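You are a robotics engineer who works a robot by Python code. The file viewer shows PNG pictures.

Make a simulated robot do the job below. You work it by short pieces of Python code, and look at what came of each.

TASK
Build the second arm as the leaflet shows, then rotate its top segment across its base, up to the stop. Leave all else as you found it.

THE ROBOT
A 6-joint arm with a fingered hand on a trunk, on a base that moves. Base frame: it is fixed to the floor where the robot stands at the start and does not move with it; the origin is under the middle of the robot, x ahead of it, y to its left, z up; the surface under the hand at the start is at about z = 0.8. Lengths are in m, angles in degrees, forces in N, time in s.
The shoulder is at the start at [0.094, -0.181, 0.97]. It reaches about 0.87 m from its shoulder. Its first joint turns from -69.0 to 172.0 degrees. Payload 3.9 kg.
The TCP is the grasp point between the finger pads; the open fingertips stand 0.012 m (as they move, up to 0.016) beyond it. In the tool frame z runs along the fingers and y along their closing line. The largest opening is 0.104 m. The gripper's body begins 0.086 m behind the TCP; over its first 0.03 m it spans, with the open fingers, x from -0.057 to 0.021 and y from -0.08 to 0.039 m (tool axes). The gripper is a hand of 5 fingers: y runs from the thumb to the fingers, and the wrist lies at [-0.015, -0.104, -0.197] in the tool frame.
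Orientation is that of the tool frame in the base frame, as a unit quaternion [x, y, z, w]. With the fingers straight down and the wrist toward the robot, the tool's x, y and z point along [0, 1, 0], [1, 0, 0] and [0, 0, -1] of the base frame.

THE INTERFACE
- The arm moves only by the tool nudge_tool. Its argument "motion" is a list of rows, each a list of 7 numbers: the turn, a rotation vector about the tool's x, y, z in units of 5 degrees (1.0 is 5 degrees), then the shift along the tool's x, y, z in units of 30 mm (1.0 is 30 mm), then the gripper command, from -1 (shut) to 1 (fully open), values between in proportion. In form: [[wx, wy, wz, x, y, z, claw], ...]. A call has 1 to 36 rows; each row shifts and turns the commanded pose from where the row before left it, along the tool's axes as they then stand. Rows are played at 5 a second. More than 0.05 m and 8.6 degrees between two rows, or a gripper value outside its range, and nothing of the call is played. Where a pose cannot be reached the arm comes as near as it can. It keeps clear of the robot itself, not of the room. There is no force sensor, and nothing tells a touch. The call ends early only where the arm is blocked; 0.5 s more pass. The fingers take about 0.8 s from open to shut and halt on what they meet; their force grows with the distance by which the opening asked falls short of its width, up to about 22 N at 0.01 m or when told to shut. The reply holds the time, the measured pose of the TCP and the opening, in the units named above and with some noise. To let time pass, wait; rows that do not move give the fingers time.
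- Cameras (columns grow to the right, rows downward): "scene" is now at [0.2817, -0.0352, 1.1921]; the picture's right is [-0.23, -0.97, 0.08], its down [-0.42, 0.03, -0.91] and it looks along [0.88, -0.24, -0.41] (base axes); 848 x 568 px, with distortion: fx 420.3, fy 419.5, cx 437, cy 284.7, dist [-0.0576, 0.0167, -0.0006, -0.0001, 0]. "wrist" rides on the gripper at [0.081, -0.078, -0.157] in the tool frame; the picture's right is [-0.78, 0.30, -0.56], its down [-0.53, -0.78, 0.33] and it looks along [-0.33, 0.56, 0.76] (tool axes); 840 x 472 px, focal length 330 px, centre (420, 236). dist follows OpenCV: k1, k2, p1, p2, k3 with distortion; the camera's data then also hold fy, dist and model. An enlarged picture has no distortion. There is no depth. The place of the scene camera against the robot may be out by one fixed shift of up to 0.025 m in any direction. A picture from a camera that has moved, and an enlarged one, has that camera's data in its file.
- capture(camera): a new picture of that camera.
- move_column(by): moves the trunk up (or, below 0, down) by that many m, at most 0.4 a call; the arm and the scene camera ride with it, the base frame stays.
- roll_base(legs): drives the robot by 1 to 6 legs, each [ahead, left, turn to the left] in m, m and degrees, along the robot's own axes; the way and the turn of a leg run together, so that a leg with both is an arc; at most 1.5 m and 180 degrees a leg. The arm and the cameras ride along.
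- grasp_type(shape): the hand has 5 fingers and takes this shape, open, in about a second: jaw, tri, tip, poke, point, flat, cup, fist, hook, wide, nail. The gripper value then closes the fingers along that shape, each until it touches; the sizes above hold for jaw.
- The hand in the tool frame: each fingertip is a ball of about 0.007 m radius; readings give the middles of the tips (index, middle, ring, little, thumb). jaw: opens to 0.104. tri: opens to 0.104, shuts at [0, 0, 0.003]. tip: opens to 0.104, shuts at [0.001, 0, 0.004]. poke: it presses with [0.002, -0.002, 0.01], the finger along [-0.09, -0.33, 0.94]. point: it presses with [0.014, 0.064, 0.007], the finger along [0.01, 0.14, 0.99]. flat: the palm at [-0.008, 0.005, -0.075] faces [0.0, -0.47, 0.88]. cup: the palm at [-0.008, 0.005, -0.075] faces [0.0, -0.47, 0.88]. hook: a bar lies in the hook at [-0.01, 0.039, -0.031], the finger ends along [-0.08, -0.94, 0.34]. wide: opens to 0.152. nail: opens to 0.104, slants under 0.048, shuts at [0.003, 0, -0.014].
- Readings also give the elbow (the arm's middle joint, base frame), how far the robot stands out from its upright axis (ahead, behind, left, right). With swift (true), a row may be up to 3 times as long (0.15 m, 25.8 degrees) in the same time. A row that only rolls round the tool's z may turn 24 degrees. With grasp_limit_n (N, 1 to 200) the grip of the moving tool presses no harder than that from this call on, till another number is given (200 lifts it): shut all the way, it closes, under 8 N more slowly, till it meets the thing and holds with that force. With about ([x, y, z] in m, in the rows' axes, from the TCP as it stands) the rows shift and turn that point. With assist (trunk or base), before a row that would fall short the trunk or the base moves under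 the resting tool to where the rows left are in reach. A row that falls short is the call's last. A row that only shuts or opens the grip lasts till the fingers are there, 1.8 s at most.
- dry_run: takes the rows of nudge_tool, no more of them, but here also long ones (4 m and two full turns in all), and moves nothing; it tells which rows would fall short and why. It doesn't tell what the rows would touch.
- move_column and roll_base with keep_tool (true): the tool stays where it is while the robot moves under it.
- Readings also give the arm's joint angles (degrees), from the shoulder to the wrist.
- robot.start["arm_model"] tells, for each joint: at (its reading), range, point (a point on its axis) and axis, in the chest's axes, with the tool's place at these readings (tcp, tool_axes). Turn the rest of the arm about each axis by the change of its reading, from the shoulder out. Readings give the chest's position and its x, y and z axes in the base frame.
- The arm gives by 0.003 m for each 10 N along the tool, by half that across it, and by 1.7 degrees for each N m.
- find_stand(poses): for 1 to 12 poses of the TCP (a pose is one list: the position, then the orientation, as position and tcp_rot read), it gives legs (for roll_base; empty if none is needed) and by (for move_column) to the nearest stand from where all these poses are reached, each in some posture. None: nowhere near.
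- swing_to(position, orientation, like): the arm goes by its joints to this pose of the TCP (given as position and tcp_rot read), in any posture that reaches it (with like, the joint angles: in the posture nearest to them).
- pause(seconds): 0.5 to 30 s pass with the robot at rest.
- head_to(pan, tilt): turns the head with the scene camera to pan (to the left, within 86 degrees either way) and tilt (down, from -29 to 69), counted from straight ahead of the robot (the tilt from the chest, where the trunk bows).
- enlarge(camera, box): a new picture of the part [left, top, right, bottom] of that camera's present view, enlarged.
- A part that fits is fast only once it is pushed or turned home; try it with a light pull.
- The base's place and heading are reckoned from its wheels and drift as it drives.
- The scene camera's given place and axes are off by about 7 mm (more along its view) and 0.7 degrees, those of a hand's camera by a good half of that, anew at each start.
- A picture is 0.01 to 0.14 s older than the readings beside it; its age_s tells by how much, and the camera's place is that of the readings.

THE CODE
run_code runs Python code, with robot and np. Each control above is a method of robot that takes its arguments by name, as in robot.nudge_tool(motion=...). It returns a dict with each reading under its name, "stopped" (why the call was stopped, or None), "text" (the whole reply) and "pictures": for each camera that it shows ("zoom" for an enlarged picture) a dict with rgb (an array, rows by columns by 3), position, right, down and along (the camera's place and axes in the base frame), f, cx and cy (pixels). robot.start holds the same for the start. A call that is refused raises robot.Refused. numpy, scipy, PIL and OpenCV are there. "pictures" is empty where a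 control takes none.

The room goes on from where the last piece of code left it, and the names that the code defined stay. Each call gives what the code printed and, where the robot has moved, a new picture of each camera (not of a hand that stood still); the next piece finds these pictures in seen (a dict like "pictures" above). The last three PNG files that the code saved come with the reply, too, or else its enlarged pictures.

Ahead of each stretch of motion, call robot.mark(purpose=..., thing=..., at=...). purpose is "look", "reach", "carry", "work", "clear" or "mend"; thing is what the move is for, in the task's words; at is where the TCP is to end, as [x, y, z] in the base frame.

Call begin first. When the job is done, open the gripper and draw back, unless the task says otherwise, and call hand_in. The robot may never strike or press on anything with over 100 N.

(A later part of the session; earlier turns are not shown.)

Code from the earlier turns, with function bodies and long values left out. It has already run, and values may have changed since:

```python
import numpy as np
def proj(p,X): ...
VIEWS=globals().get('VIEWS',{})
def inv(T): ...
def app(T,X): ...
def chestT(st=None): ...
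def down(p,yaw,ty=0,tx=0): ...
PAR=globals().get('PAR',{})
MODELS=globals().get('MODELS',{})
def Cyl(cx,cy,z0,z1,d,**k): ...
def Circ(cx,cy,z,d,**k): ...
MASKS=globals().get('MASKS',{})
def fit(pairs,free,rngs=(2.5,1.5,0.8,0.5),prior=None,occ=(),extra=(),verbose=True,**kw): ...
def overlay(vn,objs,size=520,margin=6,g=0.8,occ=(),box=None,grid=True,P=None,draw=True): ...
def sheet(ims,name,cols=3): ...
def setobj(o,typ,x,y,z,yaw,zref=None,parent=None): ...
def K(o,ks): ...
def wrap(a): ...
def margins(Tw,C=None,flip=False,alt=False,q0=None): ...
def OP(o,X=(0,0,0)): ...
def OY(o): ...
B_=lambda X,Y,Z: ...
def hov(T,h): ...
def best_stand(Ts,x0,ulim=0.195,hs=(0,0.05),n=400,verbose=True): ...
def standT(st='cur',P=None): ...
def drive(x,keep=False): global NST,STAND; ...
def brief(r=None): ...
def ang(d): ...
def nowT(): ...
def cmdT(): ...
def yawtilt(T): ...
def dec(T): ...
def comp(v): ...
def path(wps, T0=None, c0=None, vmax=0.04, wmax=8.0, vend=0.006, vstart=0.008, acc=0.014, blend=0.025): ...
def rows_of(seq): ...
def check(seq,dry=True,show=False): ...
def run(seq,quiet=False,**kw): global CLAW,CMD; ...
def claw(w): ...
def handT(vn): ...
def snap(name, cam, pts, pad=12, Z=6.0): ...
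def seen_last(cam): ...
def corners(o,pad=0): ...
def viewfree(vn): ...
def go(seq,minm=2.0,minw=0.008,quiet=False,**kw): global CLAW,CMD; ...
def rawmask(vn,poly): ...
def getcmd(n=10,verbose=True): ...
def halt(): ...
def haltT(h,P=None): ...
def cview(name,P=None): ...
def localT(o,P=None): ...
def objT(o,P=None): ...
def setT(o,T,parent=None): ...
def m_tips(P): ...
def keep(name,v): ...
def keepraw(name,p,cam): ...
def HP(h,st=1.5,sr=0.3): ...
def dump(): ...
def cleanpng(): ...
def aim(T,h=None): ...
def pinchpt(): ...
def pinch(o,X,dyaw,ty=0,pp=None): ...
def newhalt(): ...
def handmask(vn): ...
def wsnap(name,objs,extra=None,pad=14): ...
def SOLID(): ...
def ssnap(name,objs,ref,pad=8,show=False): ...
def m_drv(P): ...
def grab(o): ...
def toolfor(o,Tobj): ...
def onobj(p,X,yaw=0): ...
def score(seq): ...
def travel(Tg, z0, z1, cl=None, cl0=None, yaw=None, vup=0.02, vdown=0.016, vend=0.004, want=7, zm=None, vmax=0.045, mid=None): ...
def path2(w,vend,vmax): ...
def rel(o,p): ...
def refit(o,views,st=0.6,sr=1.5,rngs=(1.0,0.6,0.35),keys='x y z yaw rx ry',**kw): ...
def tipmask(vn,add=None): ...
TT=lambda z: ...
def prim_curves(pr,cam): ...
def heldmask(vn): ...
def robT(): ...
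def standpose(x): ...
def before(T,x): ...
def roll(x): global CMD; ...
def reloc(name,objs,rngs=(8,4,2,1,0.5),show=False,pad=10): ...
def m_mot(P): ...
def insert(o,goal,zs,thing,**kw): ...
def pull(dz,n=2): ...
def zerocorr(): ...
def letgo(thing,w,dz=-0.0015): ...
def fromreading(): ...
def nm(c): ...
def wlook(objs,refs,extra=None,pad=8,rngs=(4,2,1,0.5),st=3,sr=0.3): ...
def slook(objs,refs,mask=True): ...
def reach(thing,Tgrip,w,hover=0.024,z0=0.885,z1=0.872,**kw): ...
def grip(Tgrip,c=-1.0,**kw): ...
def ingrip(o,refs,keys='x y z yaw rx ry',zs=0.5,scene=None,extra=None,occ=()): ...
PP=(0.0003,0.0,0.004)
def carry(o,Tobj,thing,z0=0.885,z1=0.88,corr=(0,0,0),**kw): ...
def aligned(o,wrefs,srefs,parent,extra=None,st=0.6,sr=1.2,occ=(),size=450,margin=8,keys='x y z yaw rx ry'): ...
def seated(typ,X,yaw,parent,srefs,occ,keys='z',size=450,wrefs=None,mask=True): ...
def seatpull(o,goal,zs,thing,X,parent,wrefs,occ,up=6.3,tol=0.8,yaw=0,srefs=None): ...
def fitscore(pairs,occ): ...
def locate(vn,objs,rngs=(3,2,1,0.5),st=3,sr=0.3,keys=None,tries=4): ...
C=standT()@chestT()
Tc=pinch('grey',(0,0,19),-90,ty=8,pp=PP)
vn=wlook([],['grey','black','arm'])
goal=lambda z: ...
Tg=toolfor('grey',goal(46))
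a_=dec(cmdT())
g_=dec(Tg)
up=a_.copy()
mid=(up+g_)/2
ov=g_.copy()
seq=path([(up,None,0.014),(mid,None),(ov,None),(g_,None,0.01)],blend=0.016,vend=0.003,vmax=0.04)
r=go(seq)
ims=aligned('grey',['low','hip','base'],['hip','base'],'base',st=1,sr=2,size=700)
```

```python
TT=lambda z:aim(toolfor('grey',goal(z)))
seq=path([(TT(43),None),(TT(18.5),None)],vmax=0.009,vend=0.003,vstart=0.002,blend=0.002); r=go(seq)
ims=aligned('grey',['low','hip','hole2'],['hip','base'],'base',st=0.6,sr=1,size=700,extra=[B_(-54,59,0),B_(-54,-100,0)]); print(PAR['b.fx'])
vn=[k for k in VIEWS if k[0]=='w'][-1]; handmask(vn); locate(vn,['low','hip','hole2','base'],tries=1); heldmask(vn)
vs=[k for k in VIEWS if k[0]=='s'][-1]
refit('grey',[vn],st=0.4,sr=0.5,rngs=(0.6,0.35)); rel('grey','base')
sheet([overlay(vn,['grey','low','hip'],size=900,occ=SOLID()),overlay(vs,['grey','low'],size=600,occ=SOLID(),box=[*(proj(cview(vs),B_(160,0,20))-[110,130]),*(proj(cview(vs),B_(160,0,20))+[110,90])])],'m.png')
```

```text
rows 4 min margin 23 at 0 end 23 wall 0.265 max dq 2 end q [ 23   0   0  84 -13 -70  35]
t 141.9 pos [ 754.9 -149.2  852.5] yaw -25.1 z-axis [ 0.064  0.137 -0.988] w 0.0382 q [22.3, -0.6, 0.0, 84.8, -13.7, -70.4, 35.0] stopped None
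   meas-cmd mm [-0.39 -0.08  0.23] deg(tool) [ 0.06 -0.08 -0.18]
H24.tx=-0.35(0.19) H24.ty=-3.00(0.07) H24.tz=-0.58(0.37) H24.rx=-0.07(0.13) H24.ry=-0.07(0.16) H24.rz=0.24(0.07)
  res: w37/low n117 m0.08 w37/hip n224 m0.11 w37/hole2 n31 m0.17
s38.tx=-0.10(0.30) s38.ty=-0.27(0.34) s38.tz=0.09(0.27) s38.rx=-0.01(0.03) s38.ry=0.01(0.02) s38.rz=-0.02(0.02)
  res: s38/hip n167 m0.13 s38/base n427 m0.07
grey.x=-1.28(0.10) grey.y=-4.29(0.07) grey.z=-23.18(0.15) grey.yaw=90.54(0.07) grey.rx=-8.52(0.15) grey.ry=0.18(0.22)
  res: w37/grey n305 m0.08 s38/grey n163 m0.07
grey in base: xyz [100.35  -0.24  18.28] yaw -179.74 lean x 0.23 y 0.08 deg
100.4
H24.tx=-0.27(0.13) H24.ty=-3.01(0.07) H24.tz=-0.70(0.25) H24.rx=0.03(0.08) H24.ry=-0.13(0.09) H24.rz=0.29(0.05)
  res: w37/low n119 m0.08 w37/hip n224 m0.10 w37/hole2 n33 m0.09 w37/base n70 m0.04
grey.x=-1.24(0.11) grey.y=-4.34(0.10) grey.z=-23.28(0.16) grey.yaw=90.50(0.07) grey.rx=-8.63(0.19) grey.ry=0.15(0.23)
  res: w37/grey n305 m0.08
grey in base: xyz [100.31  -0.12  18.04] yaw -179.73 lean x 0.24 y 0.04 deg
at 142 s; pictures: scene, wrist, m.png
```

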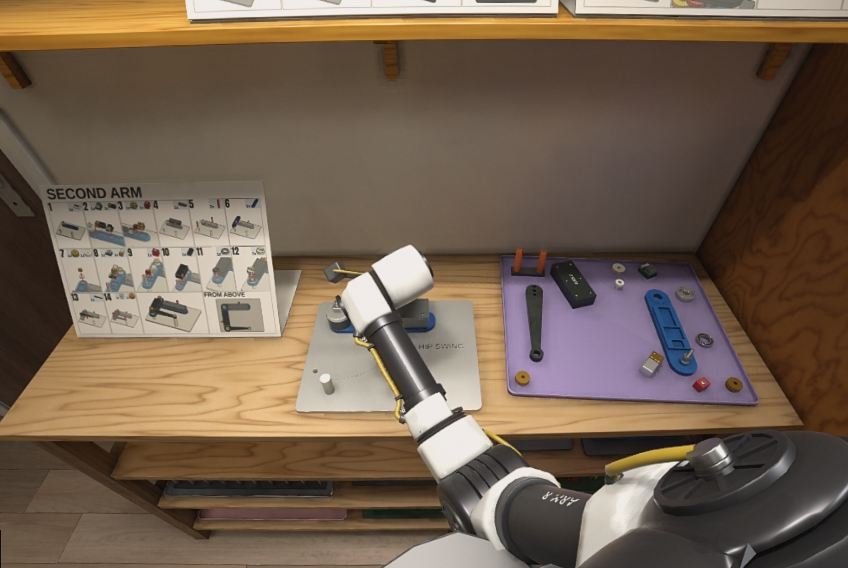

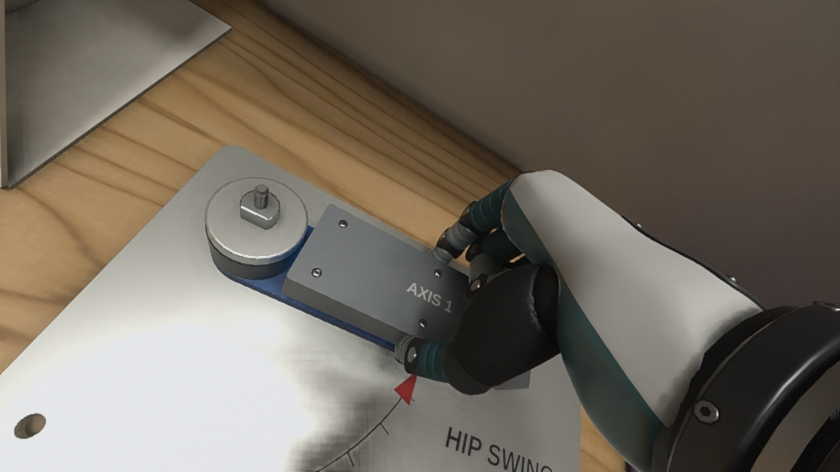

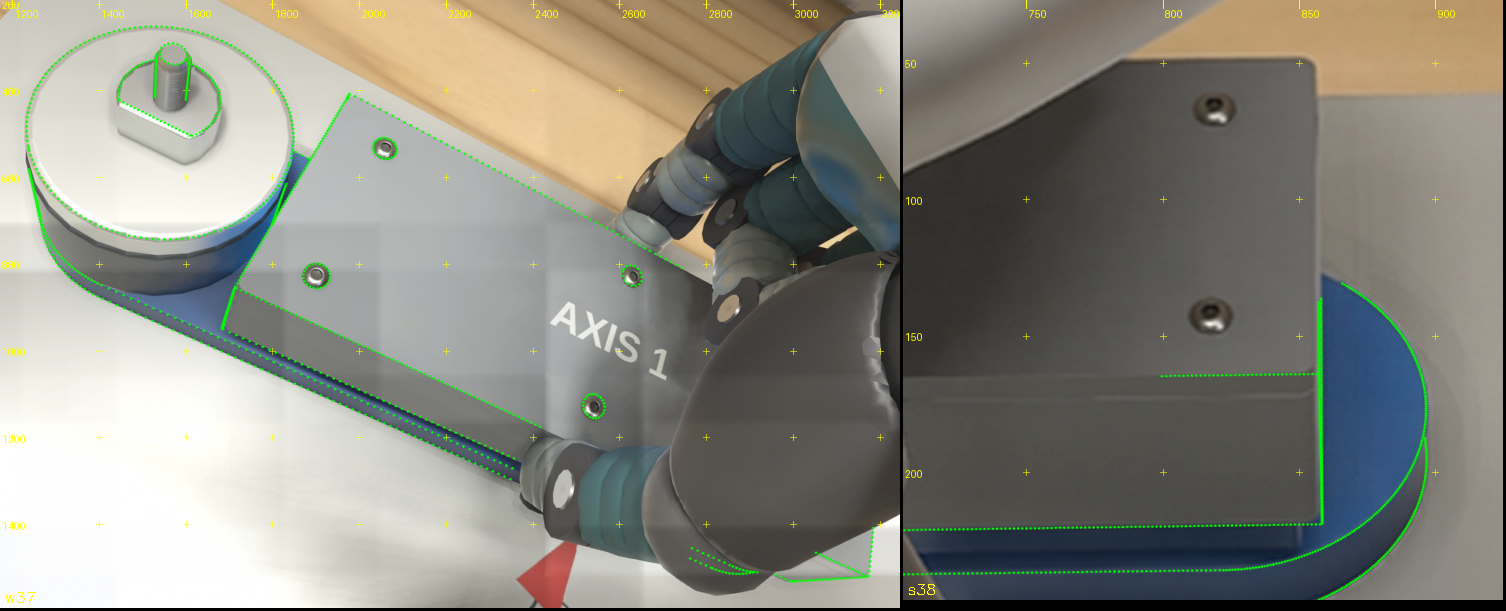

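```python
lib25=r'''
def wlook(objs,refs,extra=None,pad=8,rngs=(3,2,1,0.5),st=3,sr=0.3,tries=4):
    fromreading(); ex=[] if extra is None else list(np.array(extra).reshape(-1,3))
    if 'base' in refs: ex+=[B_(-54,59,0),B_(-54,-100,0)]
    vn=wsnap(nm('w'),objs+[o for o in refs if o!='base'],extra=ex or None,pad=pad); locate(vn,refs,rngs=rngs,st=st,sr=sr,tries=tries); return vn
def lastv(c): return [k for k in VIEWS if k[0]==c][-1]
'''
open('lib25.py','w').write(lib25); exec(lib25)
cview(vn)
seatpull('grey',goal,(17,15.5,13,10.5,8,5.5,5.5),'grey cover',(PAR['b.fx'],0,9.8),'base',['low','hip','hole2','base'],['hip'],yaw=180,up=6.6)
```

```text
rows 7 min margin 22 at 2 end 22 wall 0.266 max dq 1 end q [ 22  -1   0  82 -14 -68  36]
t 143.4 pos [ 755.  -149.8  843.1] yaw -25.6 z-axis [ 0.066  0.138 -0.988] w 0.0382 q [22.1, -0.5, 0.0, 83.1, -14.1, -68.5, 36.1] stopped None
   meas-cmd mm [-0.39 -0.64  3.38] deg(tool) [0.05 0.27 0.07]
by the readings the part is at z 8.64 (asked 5.5)
H25.tx=0.07(0.13) H25.ty=-3.21(0.06) H25.tz=3.27(0.25) H25.rx=0.19(0.08) H25.ry=-0.31(0.09) H25.rz=0.01(0.05)
  res: w39/low n116 m0.09 w39/hip n226 m0.12 w39/hole2 n27 m0.09 w39/base n67 m0.05
chk.z=9.98(0.11)
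  res: w39/chk n274 m0.13
rows 3 min margin 23 at 2 end 23 wall 0.266 max dq 1 end q [ 23   0   0  82 -14 -69  36]
pull 6.6 mm: hand moved [ 0.6 -0.9  1.8] w 0.038
H26.tx=0.06(0.13) H26.ty=-3.35(0.06) H26.tz=-2.91(0.25) H26.rx=0.30(0.08) H26.ry=-0.08(0.09) H26.rz=0.04(0.05)
  res: w40/low n114 m0.08 w40/hip n222 m0.10 w40/hole2 n29 m0.10 w40/base n67 m0.04
chk.z=9.91(0.11)
  res: w40/chk n246 m0.10
at 144 s; pictures: scene, wrist, m.png
```

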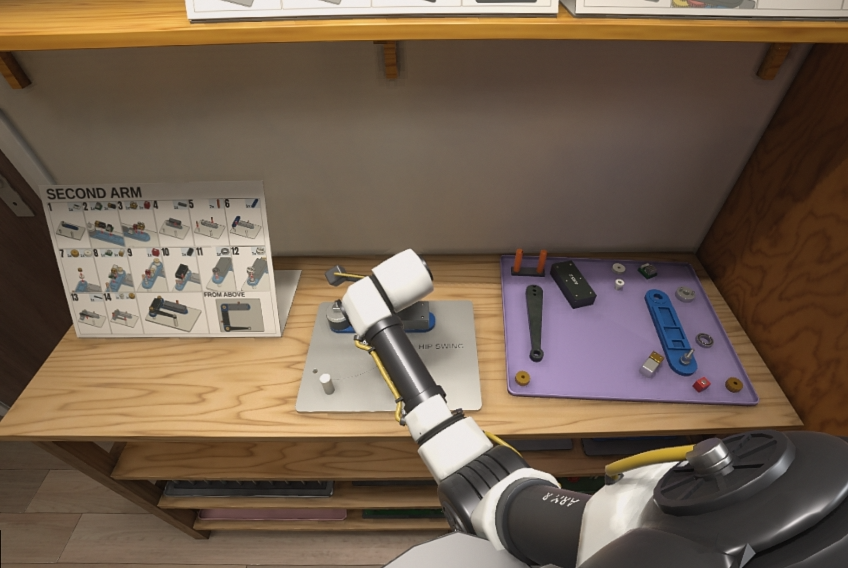

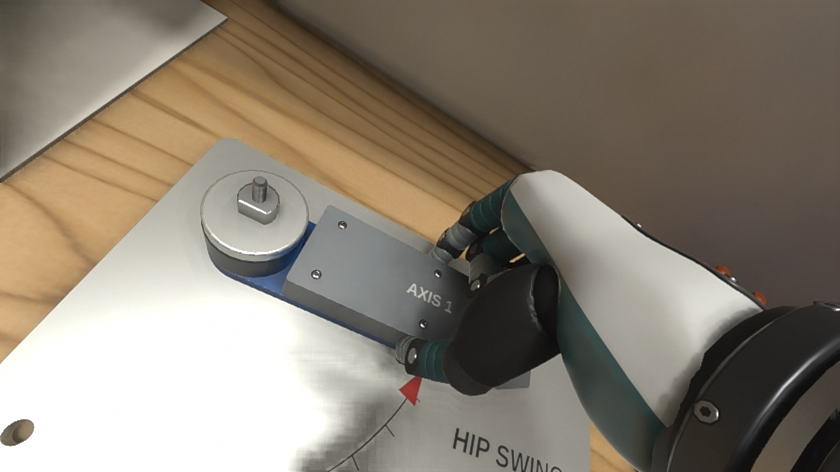

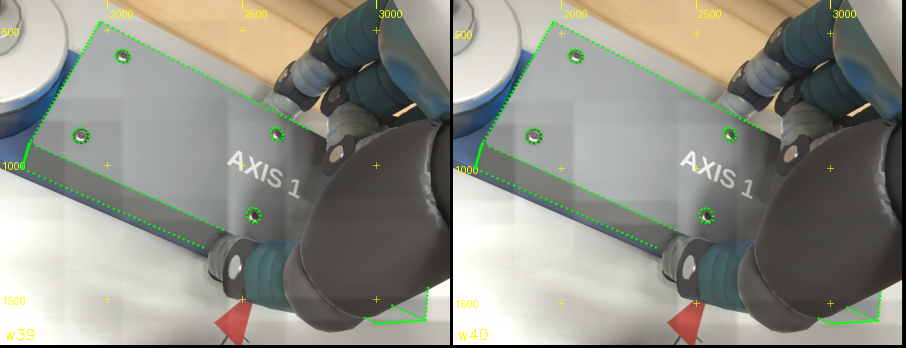

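```python
setobj('grey','grey',PAR['b.fx'],0,9.8,180,parent='base')
C=standT()@chestT()
for y_ in (-60,-70,-80,-90): print(y_,margins([down(B_(110,33,z),y_) for z in (51,65,110)],C)[1].round(1))
for y_ in (20,35,50,65): print(y_,margins([down(B_(-33,-110,z),y_) for z in (51,65,110)],C)[1].round(1))
letgo('grey cover',0.060)
Tc=pinch('pin1',(0,0,47.5),-45,pp=PP)
r=reach('stop pin',Tc,0.030,hover=0.022,z0=0.885,z1=0.897)
vn=wlook([],['pin1','pin2','black','arm'])
fit([(vn,'pin1'),(vn,'pin2'),('w28','pin2'),('w29','pin2'),('s1','pin1'),('s1','pin2'),('s4','pin1'),('s4','pin2'),('w1','pin1'),('w1','pin2')],K('pin1','x y z')+K('pin2','x y z')+K('pin','h d dt'),rngs=(1,0.6,0.4)); cview(vn)
sheet([overlay(vn,['pin1','pin2','TIPS'],size=700),overlay('w29',['pin2'],size=400)],'m.png')
```

```text
-60 [18.8 18.7 18.5]
-70 [18.3 18.2 17.9]
-80 [18.  18.  17.7]
-90 [18.1 18.  15.7]
20 [4.5 4.  2.7]
35 [8.8 8.4 7.4]
50 [12.8 12.5 11.8]
65 [15.9 15.7 15.3]
rows 1 min margin 22 at 0 end 22 wall 0.266 max dq 1 end q [ 22  -1   0  82 -14 -69  36]
rows 12 min margin 22 at 0 end 50 wall 0.116 max dq 5 end q [ 37  29   0  55   1 -65  39]
t 147.9 pos [ 774.4 -460.2  886.1] yaw -44.8 z-axis [-0.002  0.004 -1.   ] w 0.0281 q [36.0, 29.6, 0.0, 58.1, 1.4, -66.7, 39.6] stopped None
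   meas-cmd mm [ 0.56 -1.98 -0.41] deg(tool) [ 0.21  0.09 -0.19]
H27.tx=-0.15(0.10) H27.ty=-2.88(0.23) H27.tz=-1.32(0.40) H27.rx=-0.02(0.12) H27.ry=0.11(0.12) H27.rz=0.16(0.06)
  res: w41/pin1 n153 m0.06 w41/pin2 n51 m0.25 w41/black n207 m0.06 w41/arm n163 m0.15
pin1.x=774.04(0.04) pin1.y=-457.98(0.03) pin1.z=7.74(0.09) pin2.x=748.91(0.04) pin2.y=-502.95(0.02) pin2.z=7.72(0.10) pin.h=55.77(0.09) pin.d=13.88(0.03) pin.dt=13.87(0.07)
  res: w41/pin1 n196 m0.04 w41/pin2 n50 m0.03 w28/pin2 n186 m0.05 w29/pin2 n194 m0.04 s1/pin1 n191 m0.10 s1/pin2 n190 m0.09 s4/pin1 n203 m0.08 s4/pin2 n201 m0.08 w1/pin1 n193 m0.03 w1/pin2 n190 m0.04
at 148 s; pictures: scene, wrist, m.png
```

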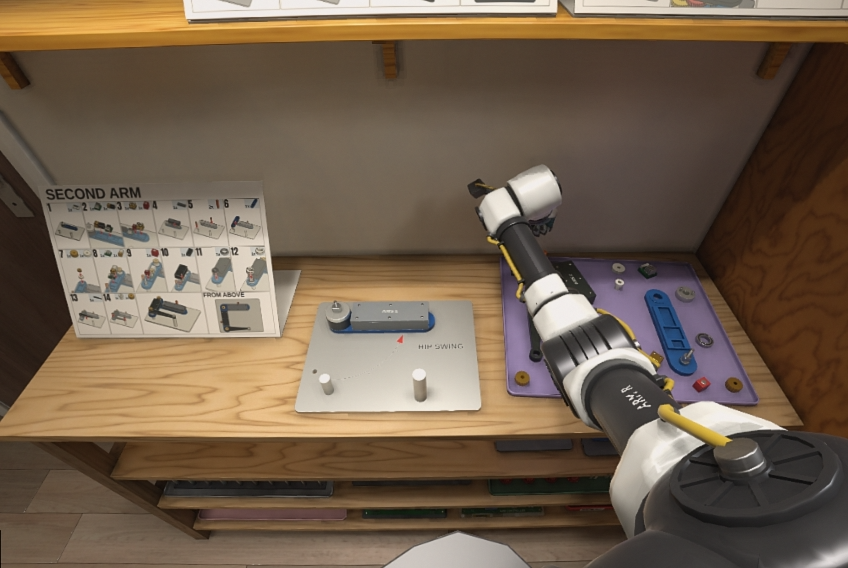

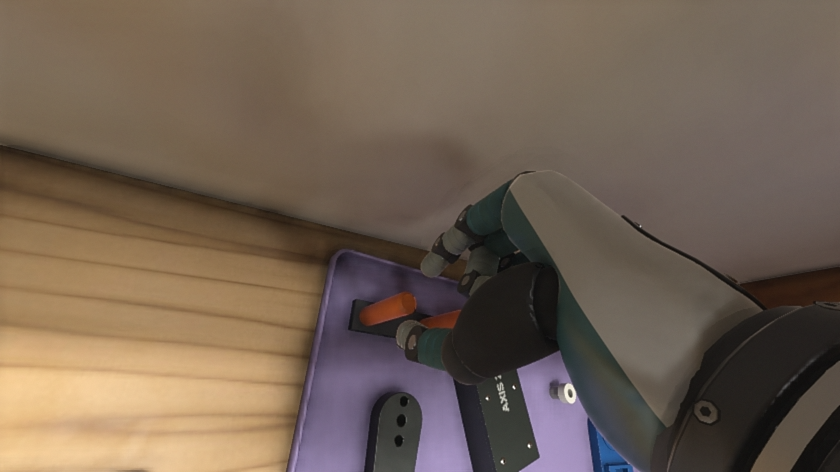

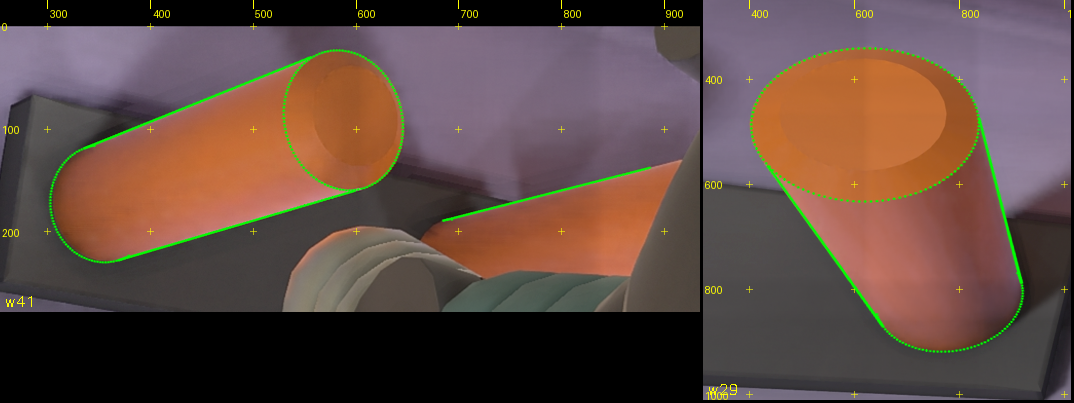

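```python
def m_pin(P): return [Cyl(0,0,0,P['pin.h'],P['pin.d']),Circ(0,0,P['pin.h']+P['pin.c'],P['pin.dt'])]+([Cyl(0,0,-P['pin.sl'],0,P['pin.sd'],top=False)] if P['pin.s'] else [])
MODELS['pin']=m_pin; PAR.update({'pin.c':2.0,'pin.dt':10.0,'pin.sl':6.5,'pin.sd':7.8,'pin.s':0})
fit([('w41','pin1'),('w29','pin2'),('w28','pin2')],['pin.c','pin.dt'],rngs=(0.6,0.4),thr=0.7); cview('w41')
PP=(0.0007,-0.0005,0.004)
r=grip(pinch('pin1',(0,0,49),-45,pp=PP))
ims=ingrip('pin1',['pin2','black','arm'],keys='x y rx ry')
sheet([overlay(lastv('w'),['pin1'],size=700,margin=12)],'m.png')
```

```text
pin.c=2.12(0.17) pin.dt=9.92(0.12)
  res: w41/pin1 n240 m0.04 w29/pin2 n238 m0.04 w28/pin2 n229 m0.05
rows 4 min margin 51 at 3 end 51 wall 0.117 max dq 3 end q [ 37  28   0  53  -1 -62  40]
t 150.2 pos [ 776.1 -456.1  867.1] yaw -45.2 z-axis [-0.002  0.004 -1.   ] w 0.0063 q [36.0, 28.4, 0.0, 54.9, -0.1, -63.7, 40.8] stopped None
   meas-cmd mm [ 2.03 -0.1   1.04] deg(tool) [ 0.27 -0.    0.05]
tips [0.0027, 0.0086, 0.004] [-0.001, -0.0151, 0.003]
H28.tx=0.54(0.15) H28.ty=-1.55(0.25) H28.tz=1.55(0.50) H28.rx=0.14(0.13) H28.ry=-0.00(0.15) H28.rz=0.07(0.06)
  res: w42/pin2 n24 m0.12 w42/black n204 m0.03 w42/arm n172 m0.09
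pin1.x=773.48(0.09) pin1.y=-457.85(0.15) pin1.rx=0.32(0.20) pin1.ry=-1.33(0.14)
  res: w42/pin1 n190 m0.07
pin1.x=-0.5 pin1.y=-1.2 pin1.z=-55.9 pin1.yaw=45.1 pin1.rx=1.0 pin1.ry=-0.8
at 150 s; pictures: scene, wrist, m.png
```

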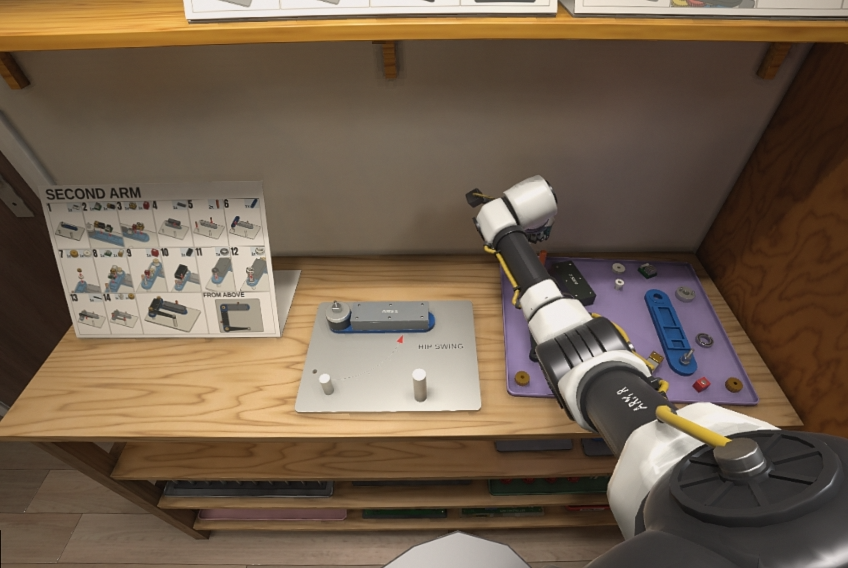

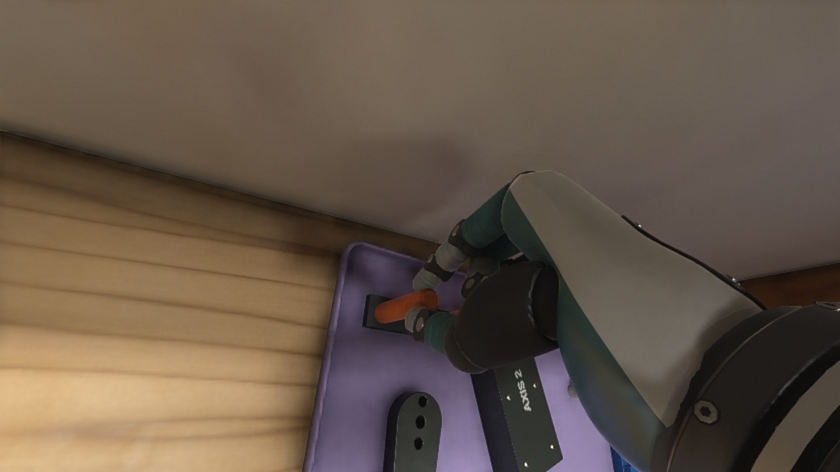

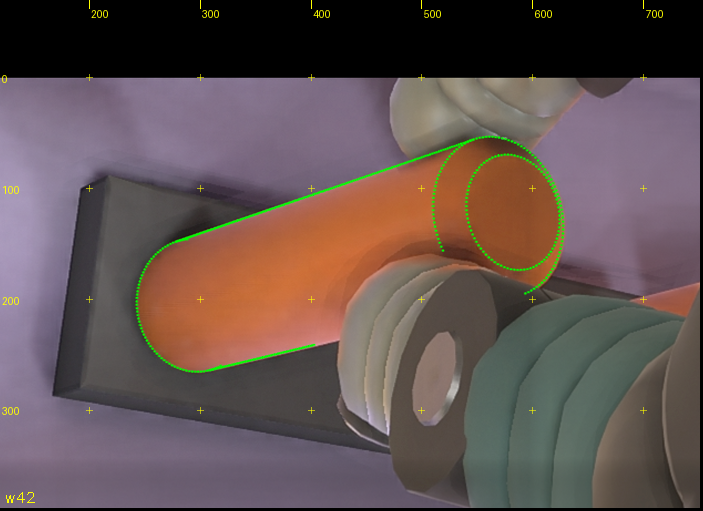

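```python
vn=lastv('w'); cview(vn)
refit('pin1',[vn],st=3,sr=3,keys='x y z rx ry',rngs=(0.6,0.4,0.3),thr=0.8)
print('pin axis at grip height (tool frame, mm):',app(inv(objT('TIPS')),OP('pin1',(0,0,-PAR['pin1.z']-3.5)))*1e3)
MASKS[vn]=[]
sheet([overlay(vn,['pin1','TIPS'],size=700,margin=6),overlay('w41',['TIPS'],size=500,margin=6)],'m.png'); heldmask(vn)
```

```text
pin1.x=-1.17(0.37) pin1.y=-0.52(0.40) pin1.z=-53.91(1.05) pin1.rx=0.62(0.27) pin1.ry=-1.13(0.26)
  res: w42/pin1 n191 m0.04
pin axis at grip height (tool frame, mm): [-1.0743 -2.157   3.5127]
at 150 s; pictures: m.png
```

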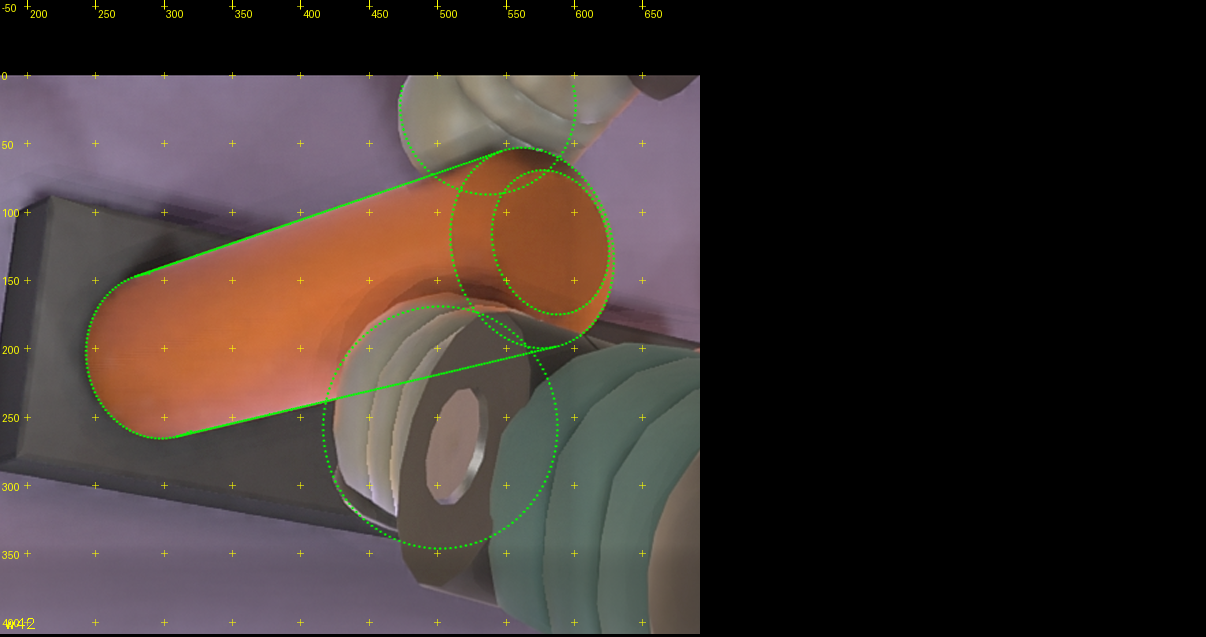

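```python
robot.mark(purpose='carry',thing='stop pin',at=[float(x) for x in B_(109.8,33,53)])
T0=cmdT(); r=go([(hov(T0,d_),-1.0) for d_ in (0.003,0.007,0.012,0.017,0.020)]); print(r['fingertips'][0],r['fingertips'][4])
vn=wlook(['pin1'],['black','arm'],pad=20); heldmask(vn)
refit('pin1',[vn],st=2,sr=2,keys='x y z rx ry',rngs=(2,1,0.6,0.3),thr=0.8)
sheet([overlay(vn,['pin1'],size=700,margin=14)],'m.png')
```

```text
rows 5 min margin 49 at 4 end 49 wall 0.117 max dq 2 end q [ 37  29   0  56   0 -66  40]
t 151.6 pos [ 773.6 -456.6  884.4] yaw -45.3 z-axis [-0.004  0.005 -1.   ] w 0.0071 q [36.1, 29.2, 0.0, 57.9, 0.8, -66.8, 40.3] stopped None
   meas-cmd mm [-0.46 -0.6  -1.66] deg(tool) [ 0.42 -0.06  0.16]
[0.0, 0.0095, 0.0037] [0.0, -0.0142, 0.0029]
H29.tx=-0.09(0.20) H29.ty=-1.73(0.25) H29.tz=-0.82(0.58) H29.rx=0.16(0.15) H29.ry=0.01(0.16) H29.rz=0.06(0.07)
  res: w43/black n216 m0.03 w43/arm n174 m0.10
pin1.x=-1.98(0.35) pin1.y=-0.86(0.38) pin1.z=-53.57(0.99) pin1.rx=-0.24(0.26) pin1.ry=-0.37(0.27)
  res: w43/pin1 n187 m0.03
at 152 s; pictures: scene, wrist, m.png
```

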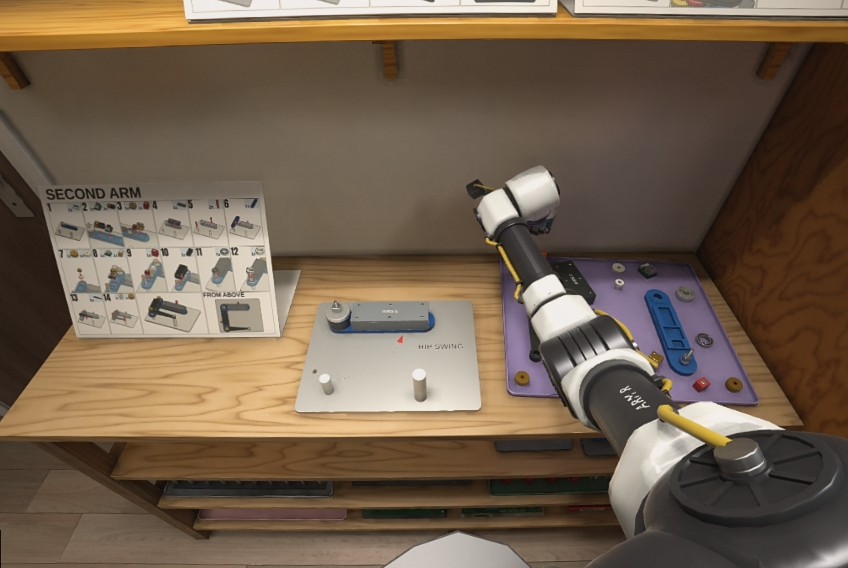

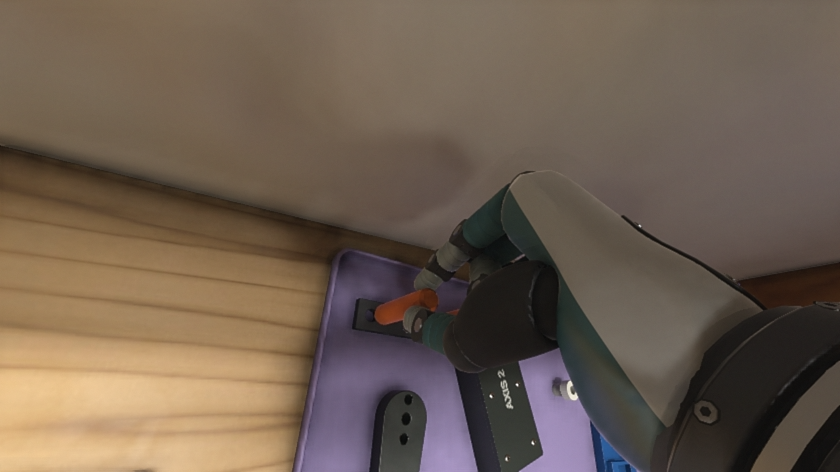

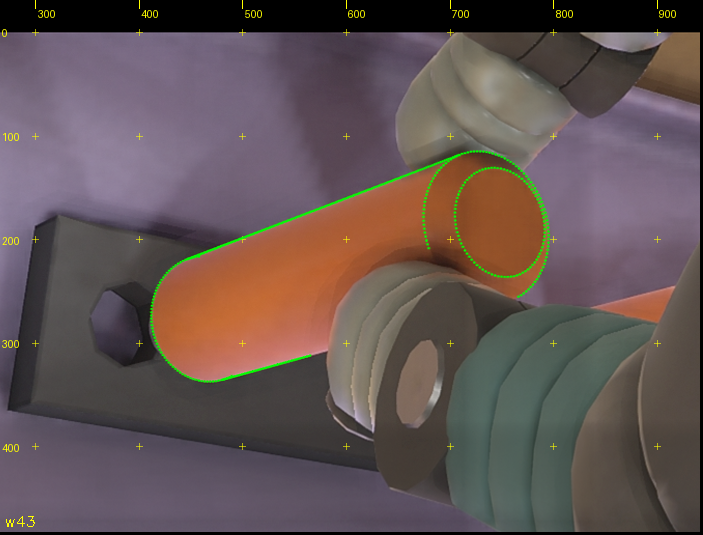

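```python
PAR['hole1.x'],PAR['hole1.y']=109.7,33.0
fit([('w24','hole1'),('w30','hole1'),('w31','hole1'),('w32','hole1'),('w26','hole1')],K('hole1','x y'),rngs=(0.7,0.4),occ=['low','drvN'])
fit([('w35','hole2'),('w37','hole2'),('w6','hole2'),('s3','hole2'),('s4','hole2'),('s5','hole2'),('s6','hole2')],K('hole2','x y')+['hole.d'],rngs=(0.7,0.4),occ=['base'])
a0=[overlay('w31',['hole1'],size=250,margin=3),overlay('w37',['hole2'],size=250,margin=3)]
cview(vn)
def roundyaw(o,psi):
    # give the held round part the yaw that makes the hand's heading psi in the base frame
    T=toolfor(o,objT('base')); return wrap(psi-ang(T[:2,1]))
yw=roundyaw('pin1',-80)
goal=lambda z,dy=0:onobj('base',(PAR['hole1.x'],PAR['hole1.y']+dy,z),yw)
r=carry('pin1',goal(12,3),'stop pin',z0=0.90,z1=0.918,corr=(0,-2.5,-0.5))
vn=wlook(['pin1'],['grey','hip','low','base'],pad=15); heldmask(vn)
vs=slook(['pin1'],['base','hip','low'],mask=True)
sheet(a0+[overlay(vn,['pin1','hole1'],size=500,margin=10,occ=['grey']),overlay(vs,['pin1','hole1'],size=500,margin=10,occ=['grey'])],'m.png',cols=4)
```

```text
hole1.x=109.47(0.08) hole1.y=32.92(0.10)
  res: w24/hole1 n25 m0.07 w30/hole1 n27 m0.13 w31/hole1 n23 m0.10 w32/hole1 n25 m0.11 w26/hole1 n22 m0.08
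hole2.x=-33.12(0.06) hole2.y=-110.01(0.06) hole.d=8.86(0.09)
  res: w35/hole2 n34 m0.21 w37/hole2 n34 m0.09 w6/hole2 n27 m0.23 s3/hole2 n33 m0.10 s4/hole2 n34 m0.09 s5/hole2 n34 m0.09 s6/hole2 n34 m0.06
rows 12 min margin 18 at 9 end 18 wall 0.119 max dq 7 end q [ 47  -5   0  44 -40 -90  90]
t 154.4 pos [ 784.8 -174.9  876.1] yaw -79.8 z-axis [-0.003  0.01  -1.   ] w 0.0061 q [46.0, -5.0, 0.0, 46.0, -40.1, -90.7, 89.2] stopped None
   meas-cmd mm [1.25 0.36 0.19] deg(tool) [ 0.21 -0.3  -0.23]
H30.tx=0.17(0.15) H30.ty=-2.48(0.11) H30.tz=-0.31(0.27) H30.rx=-0.11(0.15) H30.ry=0.37(0.14) H30.rz=0.35(0.05)
  res: w44/grey n258 m0.04 w44/hip n47 m0.14 w44/low n115 m0.06 w44/base n40 m0.22
s45.tx=-0.02(0.30) s45.ty=-0.22(0.34) s45.tz=0.09(0.28) s45.rx=-0.01(0.02) s45.ry=0.02(0.02) s45.rz=-0.00(0.02)
  res: s45/base n405 m0.08 s45/hip n24 m0.30 s45/low n183 m0.11
at 154 s; pictures: scene, wrist, m.png
```

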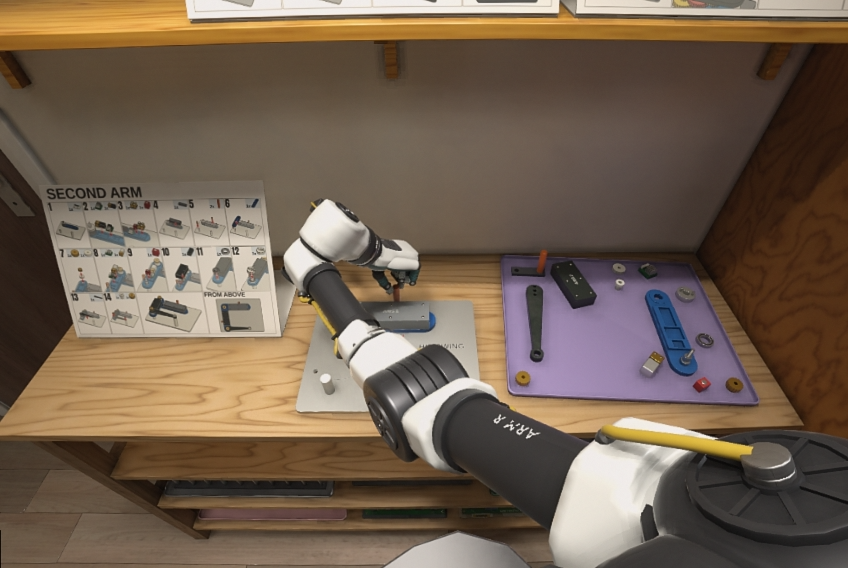

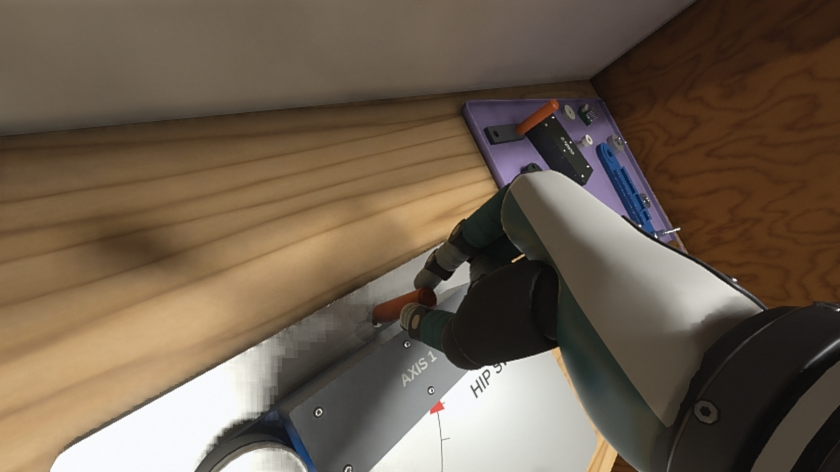

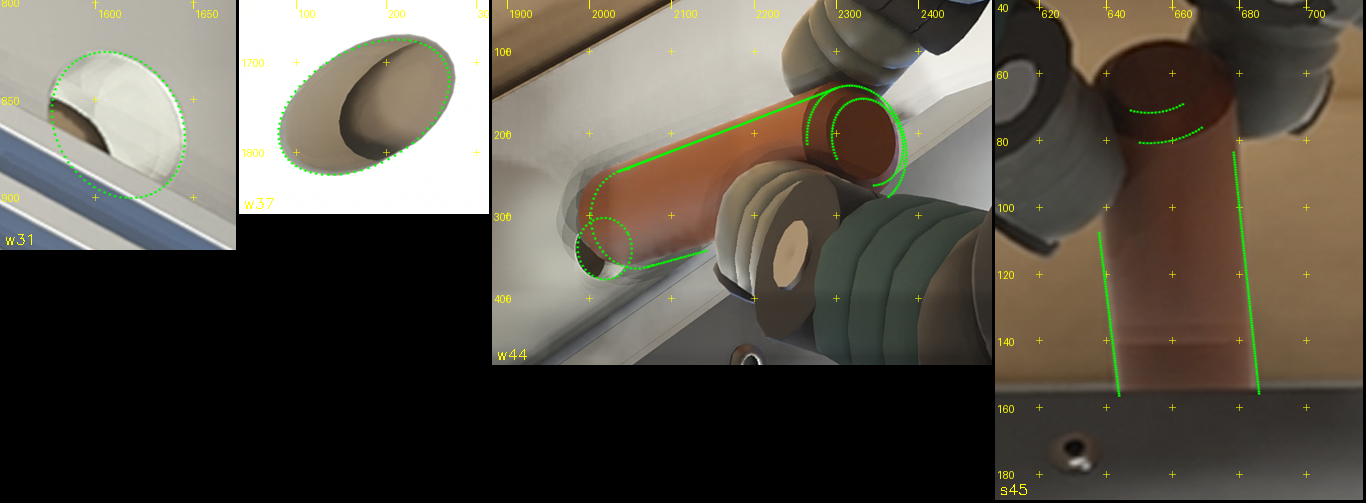

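```python
MASKS[vs]=[[(600,55),(641,62),(646,85),(638,112),(600,120)]]
handmask(vn); locate(vn,['grey','hip','low','base','hole1'],tries=2); heldmask(vn)
refit('pin1',[vn,vs],st=2,sr=2,keys='x y z rx ry',rngs=(2,1.2,0.7,0.35),thr=0.8,occ=['grey']); cview(vn); rel('pin1','base'); print(PAR['hole1.x'],PAR['hole1.y'])
sheet([overlay(vn,['pin1','hole1'],size=700,margin=5,occ=['grey','pin1']),overlay(vs,['pin1'],size=500,margin=10,occ=['grey'])],'m.png',cols=4)
```

```text
H30.tx=0.30(0.15) H30.ty=-2.42(0.10) H30.tz=-0.24(0.24) H30.rx=-0.24(0.14) H30.ry=0.51(0.13) H30.rz=0.39(0.05)
  res: w44/grey n257 m0.05 w44/hip n47 m0.11 w44/low n115 m0.06 w44/base n40 m0.18 w44/hole1 n17 m0.12
pin1.x=-2.10(0.10) pin1.y=0.60(0.11) pin1.z=-54.74(0.11) pin1.rx=0.88(0.15) pin1.ry=0.68(0.16)
  res: w44/pin1 n182 m0.05 s45/pin1 n146 m0.12
pin1 in base: xyz [108.76  36.92  11.09] yaw 80.26 lean x 1.06 y 0.05 deg
109.47246905141064 32.92125402992615
at 154 s; pictures: m.png
```

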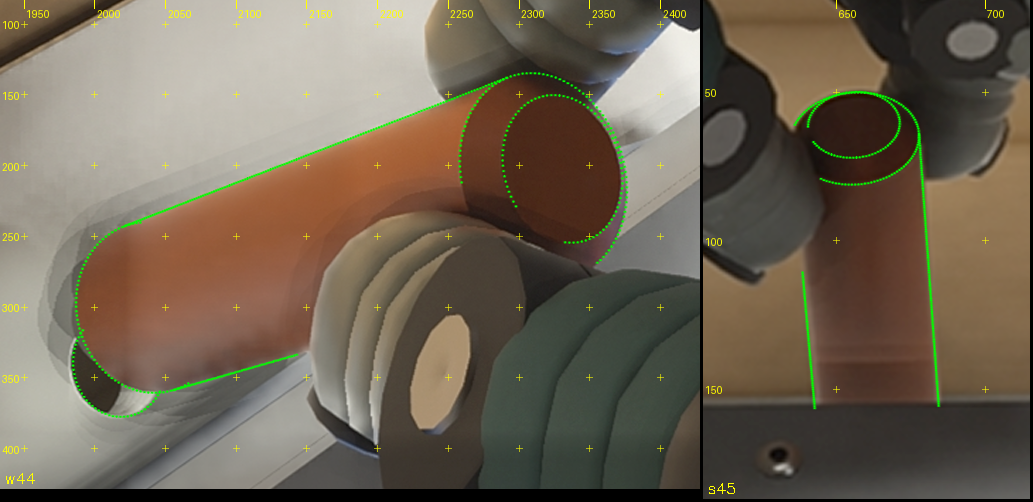

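```python
zp=insert('pin1',goal,(10.8,10.2,9.5,8,6,4,3),'stop pin')
vn=wlook(['pin1'],['grey','hip','low','base'],pad=15,tries=2); heldmask(vn)
vs=slook(['pin1'],['base','low'],mask=True); MASKS[vs]=MASKS[vs][1:2]
refit('pin1',[vn,vs],st=2,sr=2,keys='x y z rx ry',rngs=(2,1.2,0.7,0.35),thr=0.8,occ=['grey']); cview(vn); rel('pin1','base')
sheet([overlay(vn,['pin1','hole1'],size=600,margin=5,occ=['grey','pin1']),overlay(vs,['pin1'],size=400,margin=10,occ=['grey'])],'m.png',cols=4); cview(vn);
```

```text
rows 7 min margin 18 at 0 end 18 wall 0.200 max dq 1 end q [ 46  -5   0  43 -41 -90  91]
t 156.1 pos [ 780.6 -173.8  867.9] yaw -80.2 z-axis [-0.003 -0.008 -1.   ] w 0.0067 q [45.4, -5.5, 0.0, 44.9, -41.6, -90.2, 90.8] stopped None
   meas-cmd mm [ 0.61 -0.51  0.05] deg(tool) [ 0.09  0.06 -0.16]
by the readings the part is at z 2.89 (asked 3.0)
H31.tx=0.06(0.14) H31.ty=-2.44(0.08) H31.tz=-0.58(0.26) H31.rx=-0.12(0.16) H31.ry=0.16(0.13) H31.rz=0.22(0.05)
  res: w46/grey n253 m0.05 w46/hip n45 m0.16 w46/low n113 m0.08 w46/base n40 m0.13
s47.tx=0.01(0.30) s47.ty=-0.25(0.34) s47.tz=0.05(0.29) s47.rx=-0.01(0.03) s47.ry=0.02(0.02) s47.rz=-0.02(0.02)
  res: s47/base n399 m0.08 s47/low n152 m0.09
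pin1.x=-2.49(0.12) pin1.y=0.31(0.12) pin1.z=-54.36(0.11) pin1.rx=0.79(0.15) pin1.ry=1.09(0.17)
  res: w46/pin1 n181 m0.04 s47/pin1 n111 m0.13
pin1 in base: xyz [109.17  32.52   3.04] yaw 79.70 lean x 0.55 y 0.04 deg
at 156 s; pictures: scene, wrist, m.png
```

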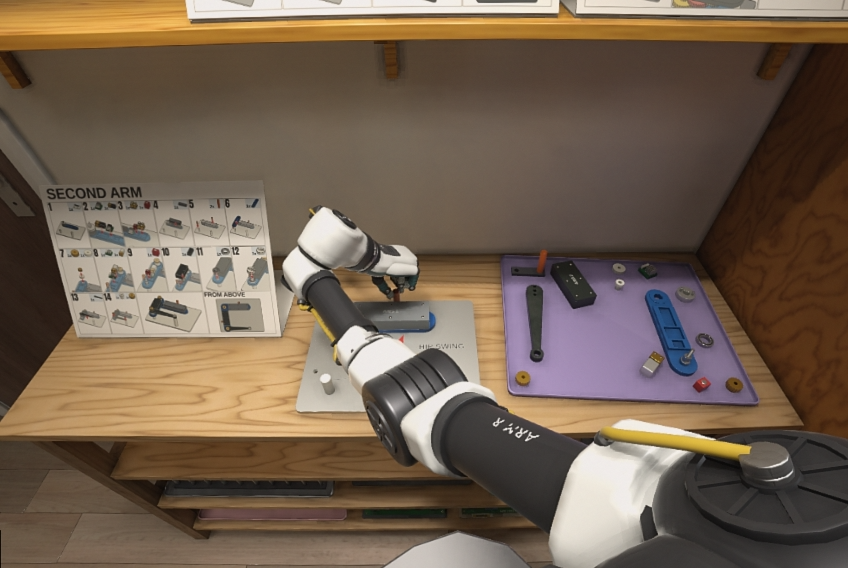

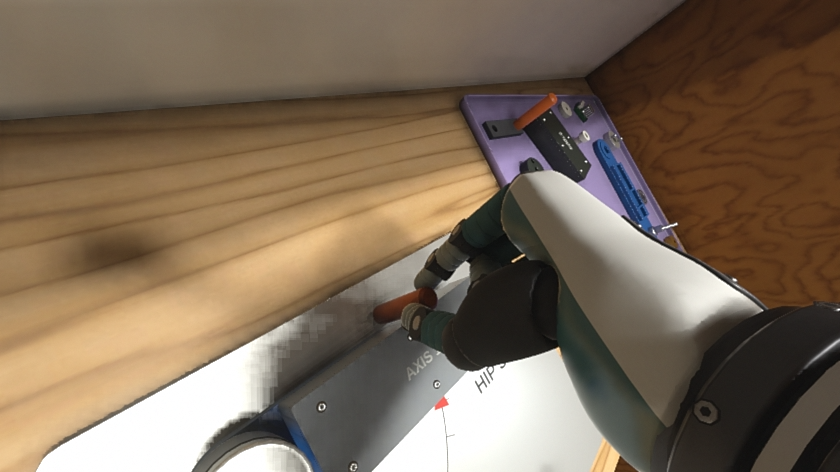

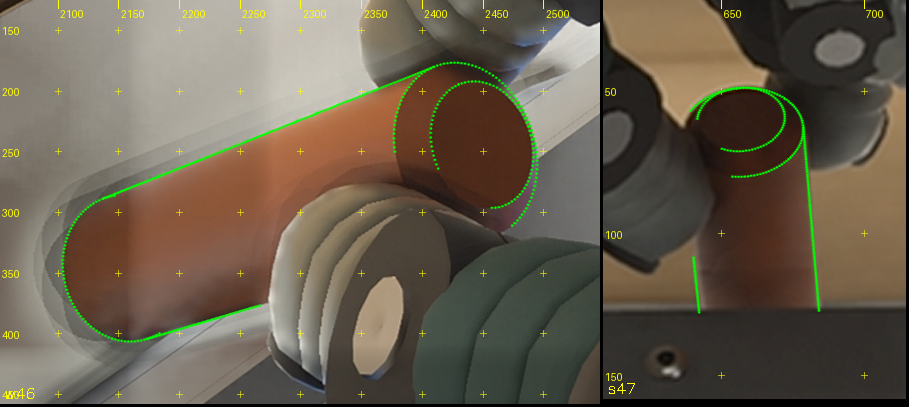

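```python
def pinz(X,srefs,wrefs):
    setobj('chk','pin',*X,0,parent='base'); vn=wlook(['chk'],wrefs,pad=15,tries=2); heldmask(vn)
    vs=slook(['chk'],srefs); MASKS[vs]=MASKS[vs][1:2]
    refit('chk',[vn,vs],st=2,sr=2,keys='x y z rx ry',rngs=(2,1.2,0.7,0.35),thr=0.8,occ=['grey','base'])
    o=[overlay(vn,['chk'],size=400,occ=['grey']),overlay(vs,['chk'],size=300,occ=['grey'])]; cview(vn); return o
zp=insert('pin1',goal,(1.5,-1,-3.6,-3.6),'stop pin')
ims=pinz((PAR['hole1.x'],PAR['hole1.y'],0),['base','low'],['grey','hip','low','base'])
if abs(PAR['chk.z'])<0.8:
    pull(6.2); ims+=pinz((PAR['hole1.x'],PAR['hole1.y'],0),['base','low'],['grey','hip','low','base'])
sheet(ims,'m.png',cols=4)
```

```text
rows 4 min margin 18 at 0 end 18 wall 0.200 max dq 3 end q [ 47  -5   0  41 -42 -88  92]
t 157.4 pos [ 781.8 -173.6  864.2] yaw -80.3 z-axis [-0.005 -0.016 -1.   ] w 0.0074 q [46.0, -5.5, 0.0, 42.7, -41.9, -89.2, 91.8] stopped None
   meas-cmd mm [ 1.37 -0.36  2.98] deg(tool) [0.12 0.19 0.13]
by the readings the part is at z -0.66 (asked -3.6)
H32.tx=0.99(0.13) H32.ty=-2.50(0.08) H32.tz=1.65(0.25) H32.rx=-0.07(0.16) H32.ry=0.07(0.14) H32.rz=0.01(0.05)
  res: w48/grey n230 m0.06 w48/hip n47 m0.17 w48/low n116 m0.07 w48/base n40 m0.12
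s49.tx=-0.03(0.30) s49.ty=-0.22(0.35) s49.tz=0.14(0.29) s49.rx=-0.01(0.02) s49.ry=0.02(0.02) s49.rz=-0.03(0.02)
  res: s49/base n391 m0.08 s49/low n151 m0.08
chk.x=109.48(0.16) chk.y=33.11(0.09) chk.z=-0.38(0.11) chk.rx=-0.14(0.13) chk.ry=0.18(0.19)
  res: w48/chk n187 m0.03 s49/chk n107 m0.12
rows 3 min margin 18 at 1 end 18 wall 0.200 max dq 1 end q [ 47  -5   0  42 -42 -89  91]
pull 6.2 mm: hand moved [-0.7  1.2  3.3] w 0.0063
H33.tx=-0.13(0.14) H33.ty=-2.57(0.08) H33.tz=-1.08(0.26) H33.rx=-0.09(0.16) H33.ry=0.21(0.14) H33.rz=0.07(0.05)
  res: w50/grey n244 m0.05 w50/hip n46 m0.19 w50/low n109 m0.07 w50/base n40 m0.14
s51.tx=-0.05(0.31) s51.ty=-0.22(0.35) s51.tz=0.18(0.29) s51.rx=-0.01(0.03) s51.ry=0.02(0.02) s51.rz=-0.01(0.02)
  res: s51/base n385 m0.09 s51/low n145 m0.07
chk.x=109.68(0.15) chk.y=32.69(0.09) chk.z=2.23(0.11) chk.rx=0.79(0.13) chk.ry=-0.26(0.18)
  res: w50/chk n186 m0.03 s51/chk n119 m0.15
at 159 s; pictures: scene, wrist, m.png
```

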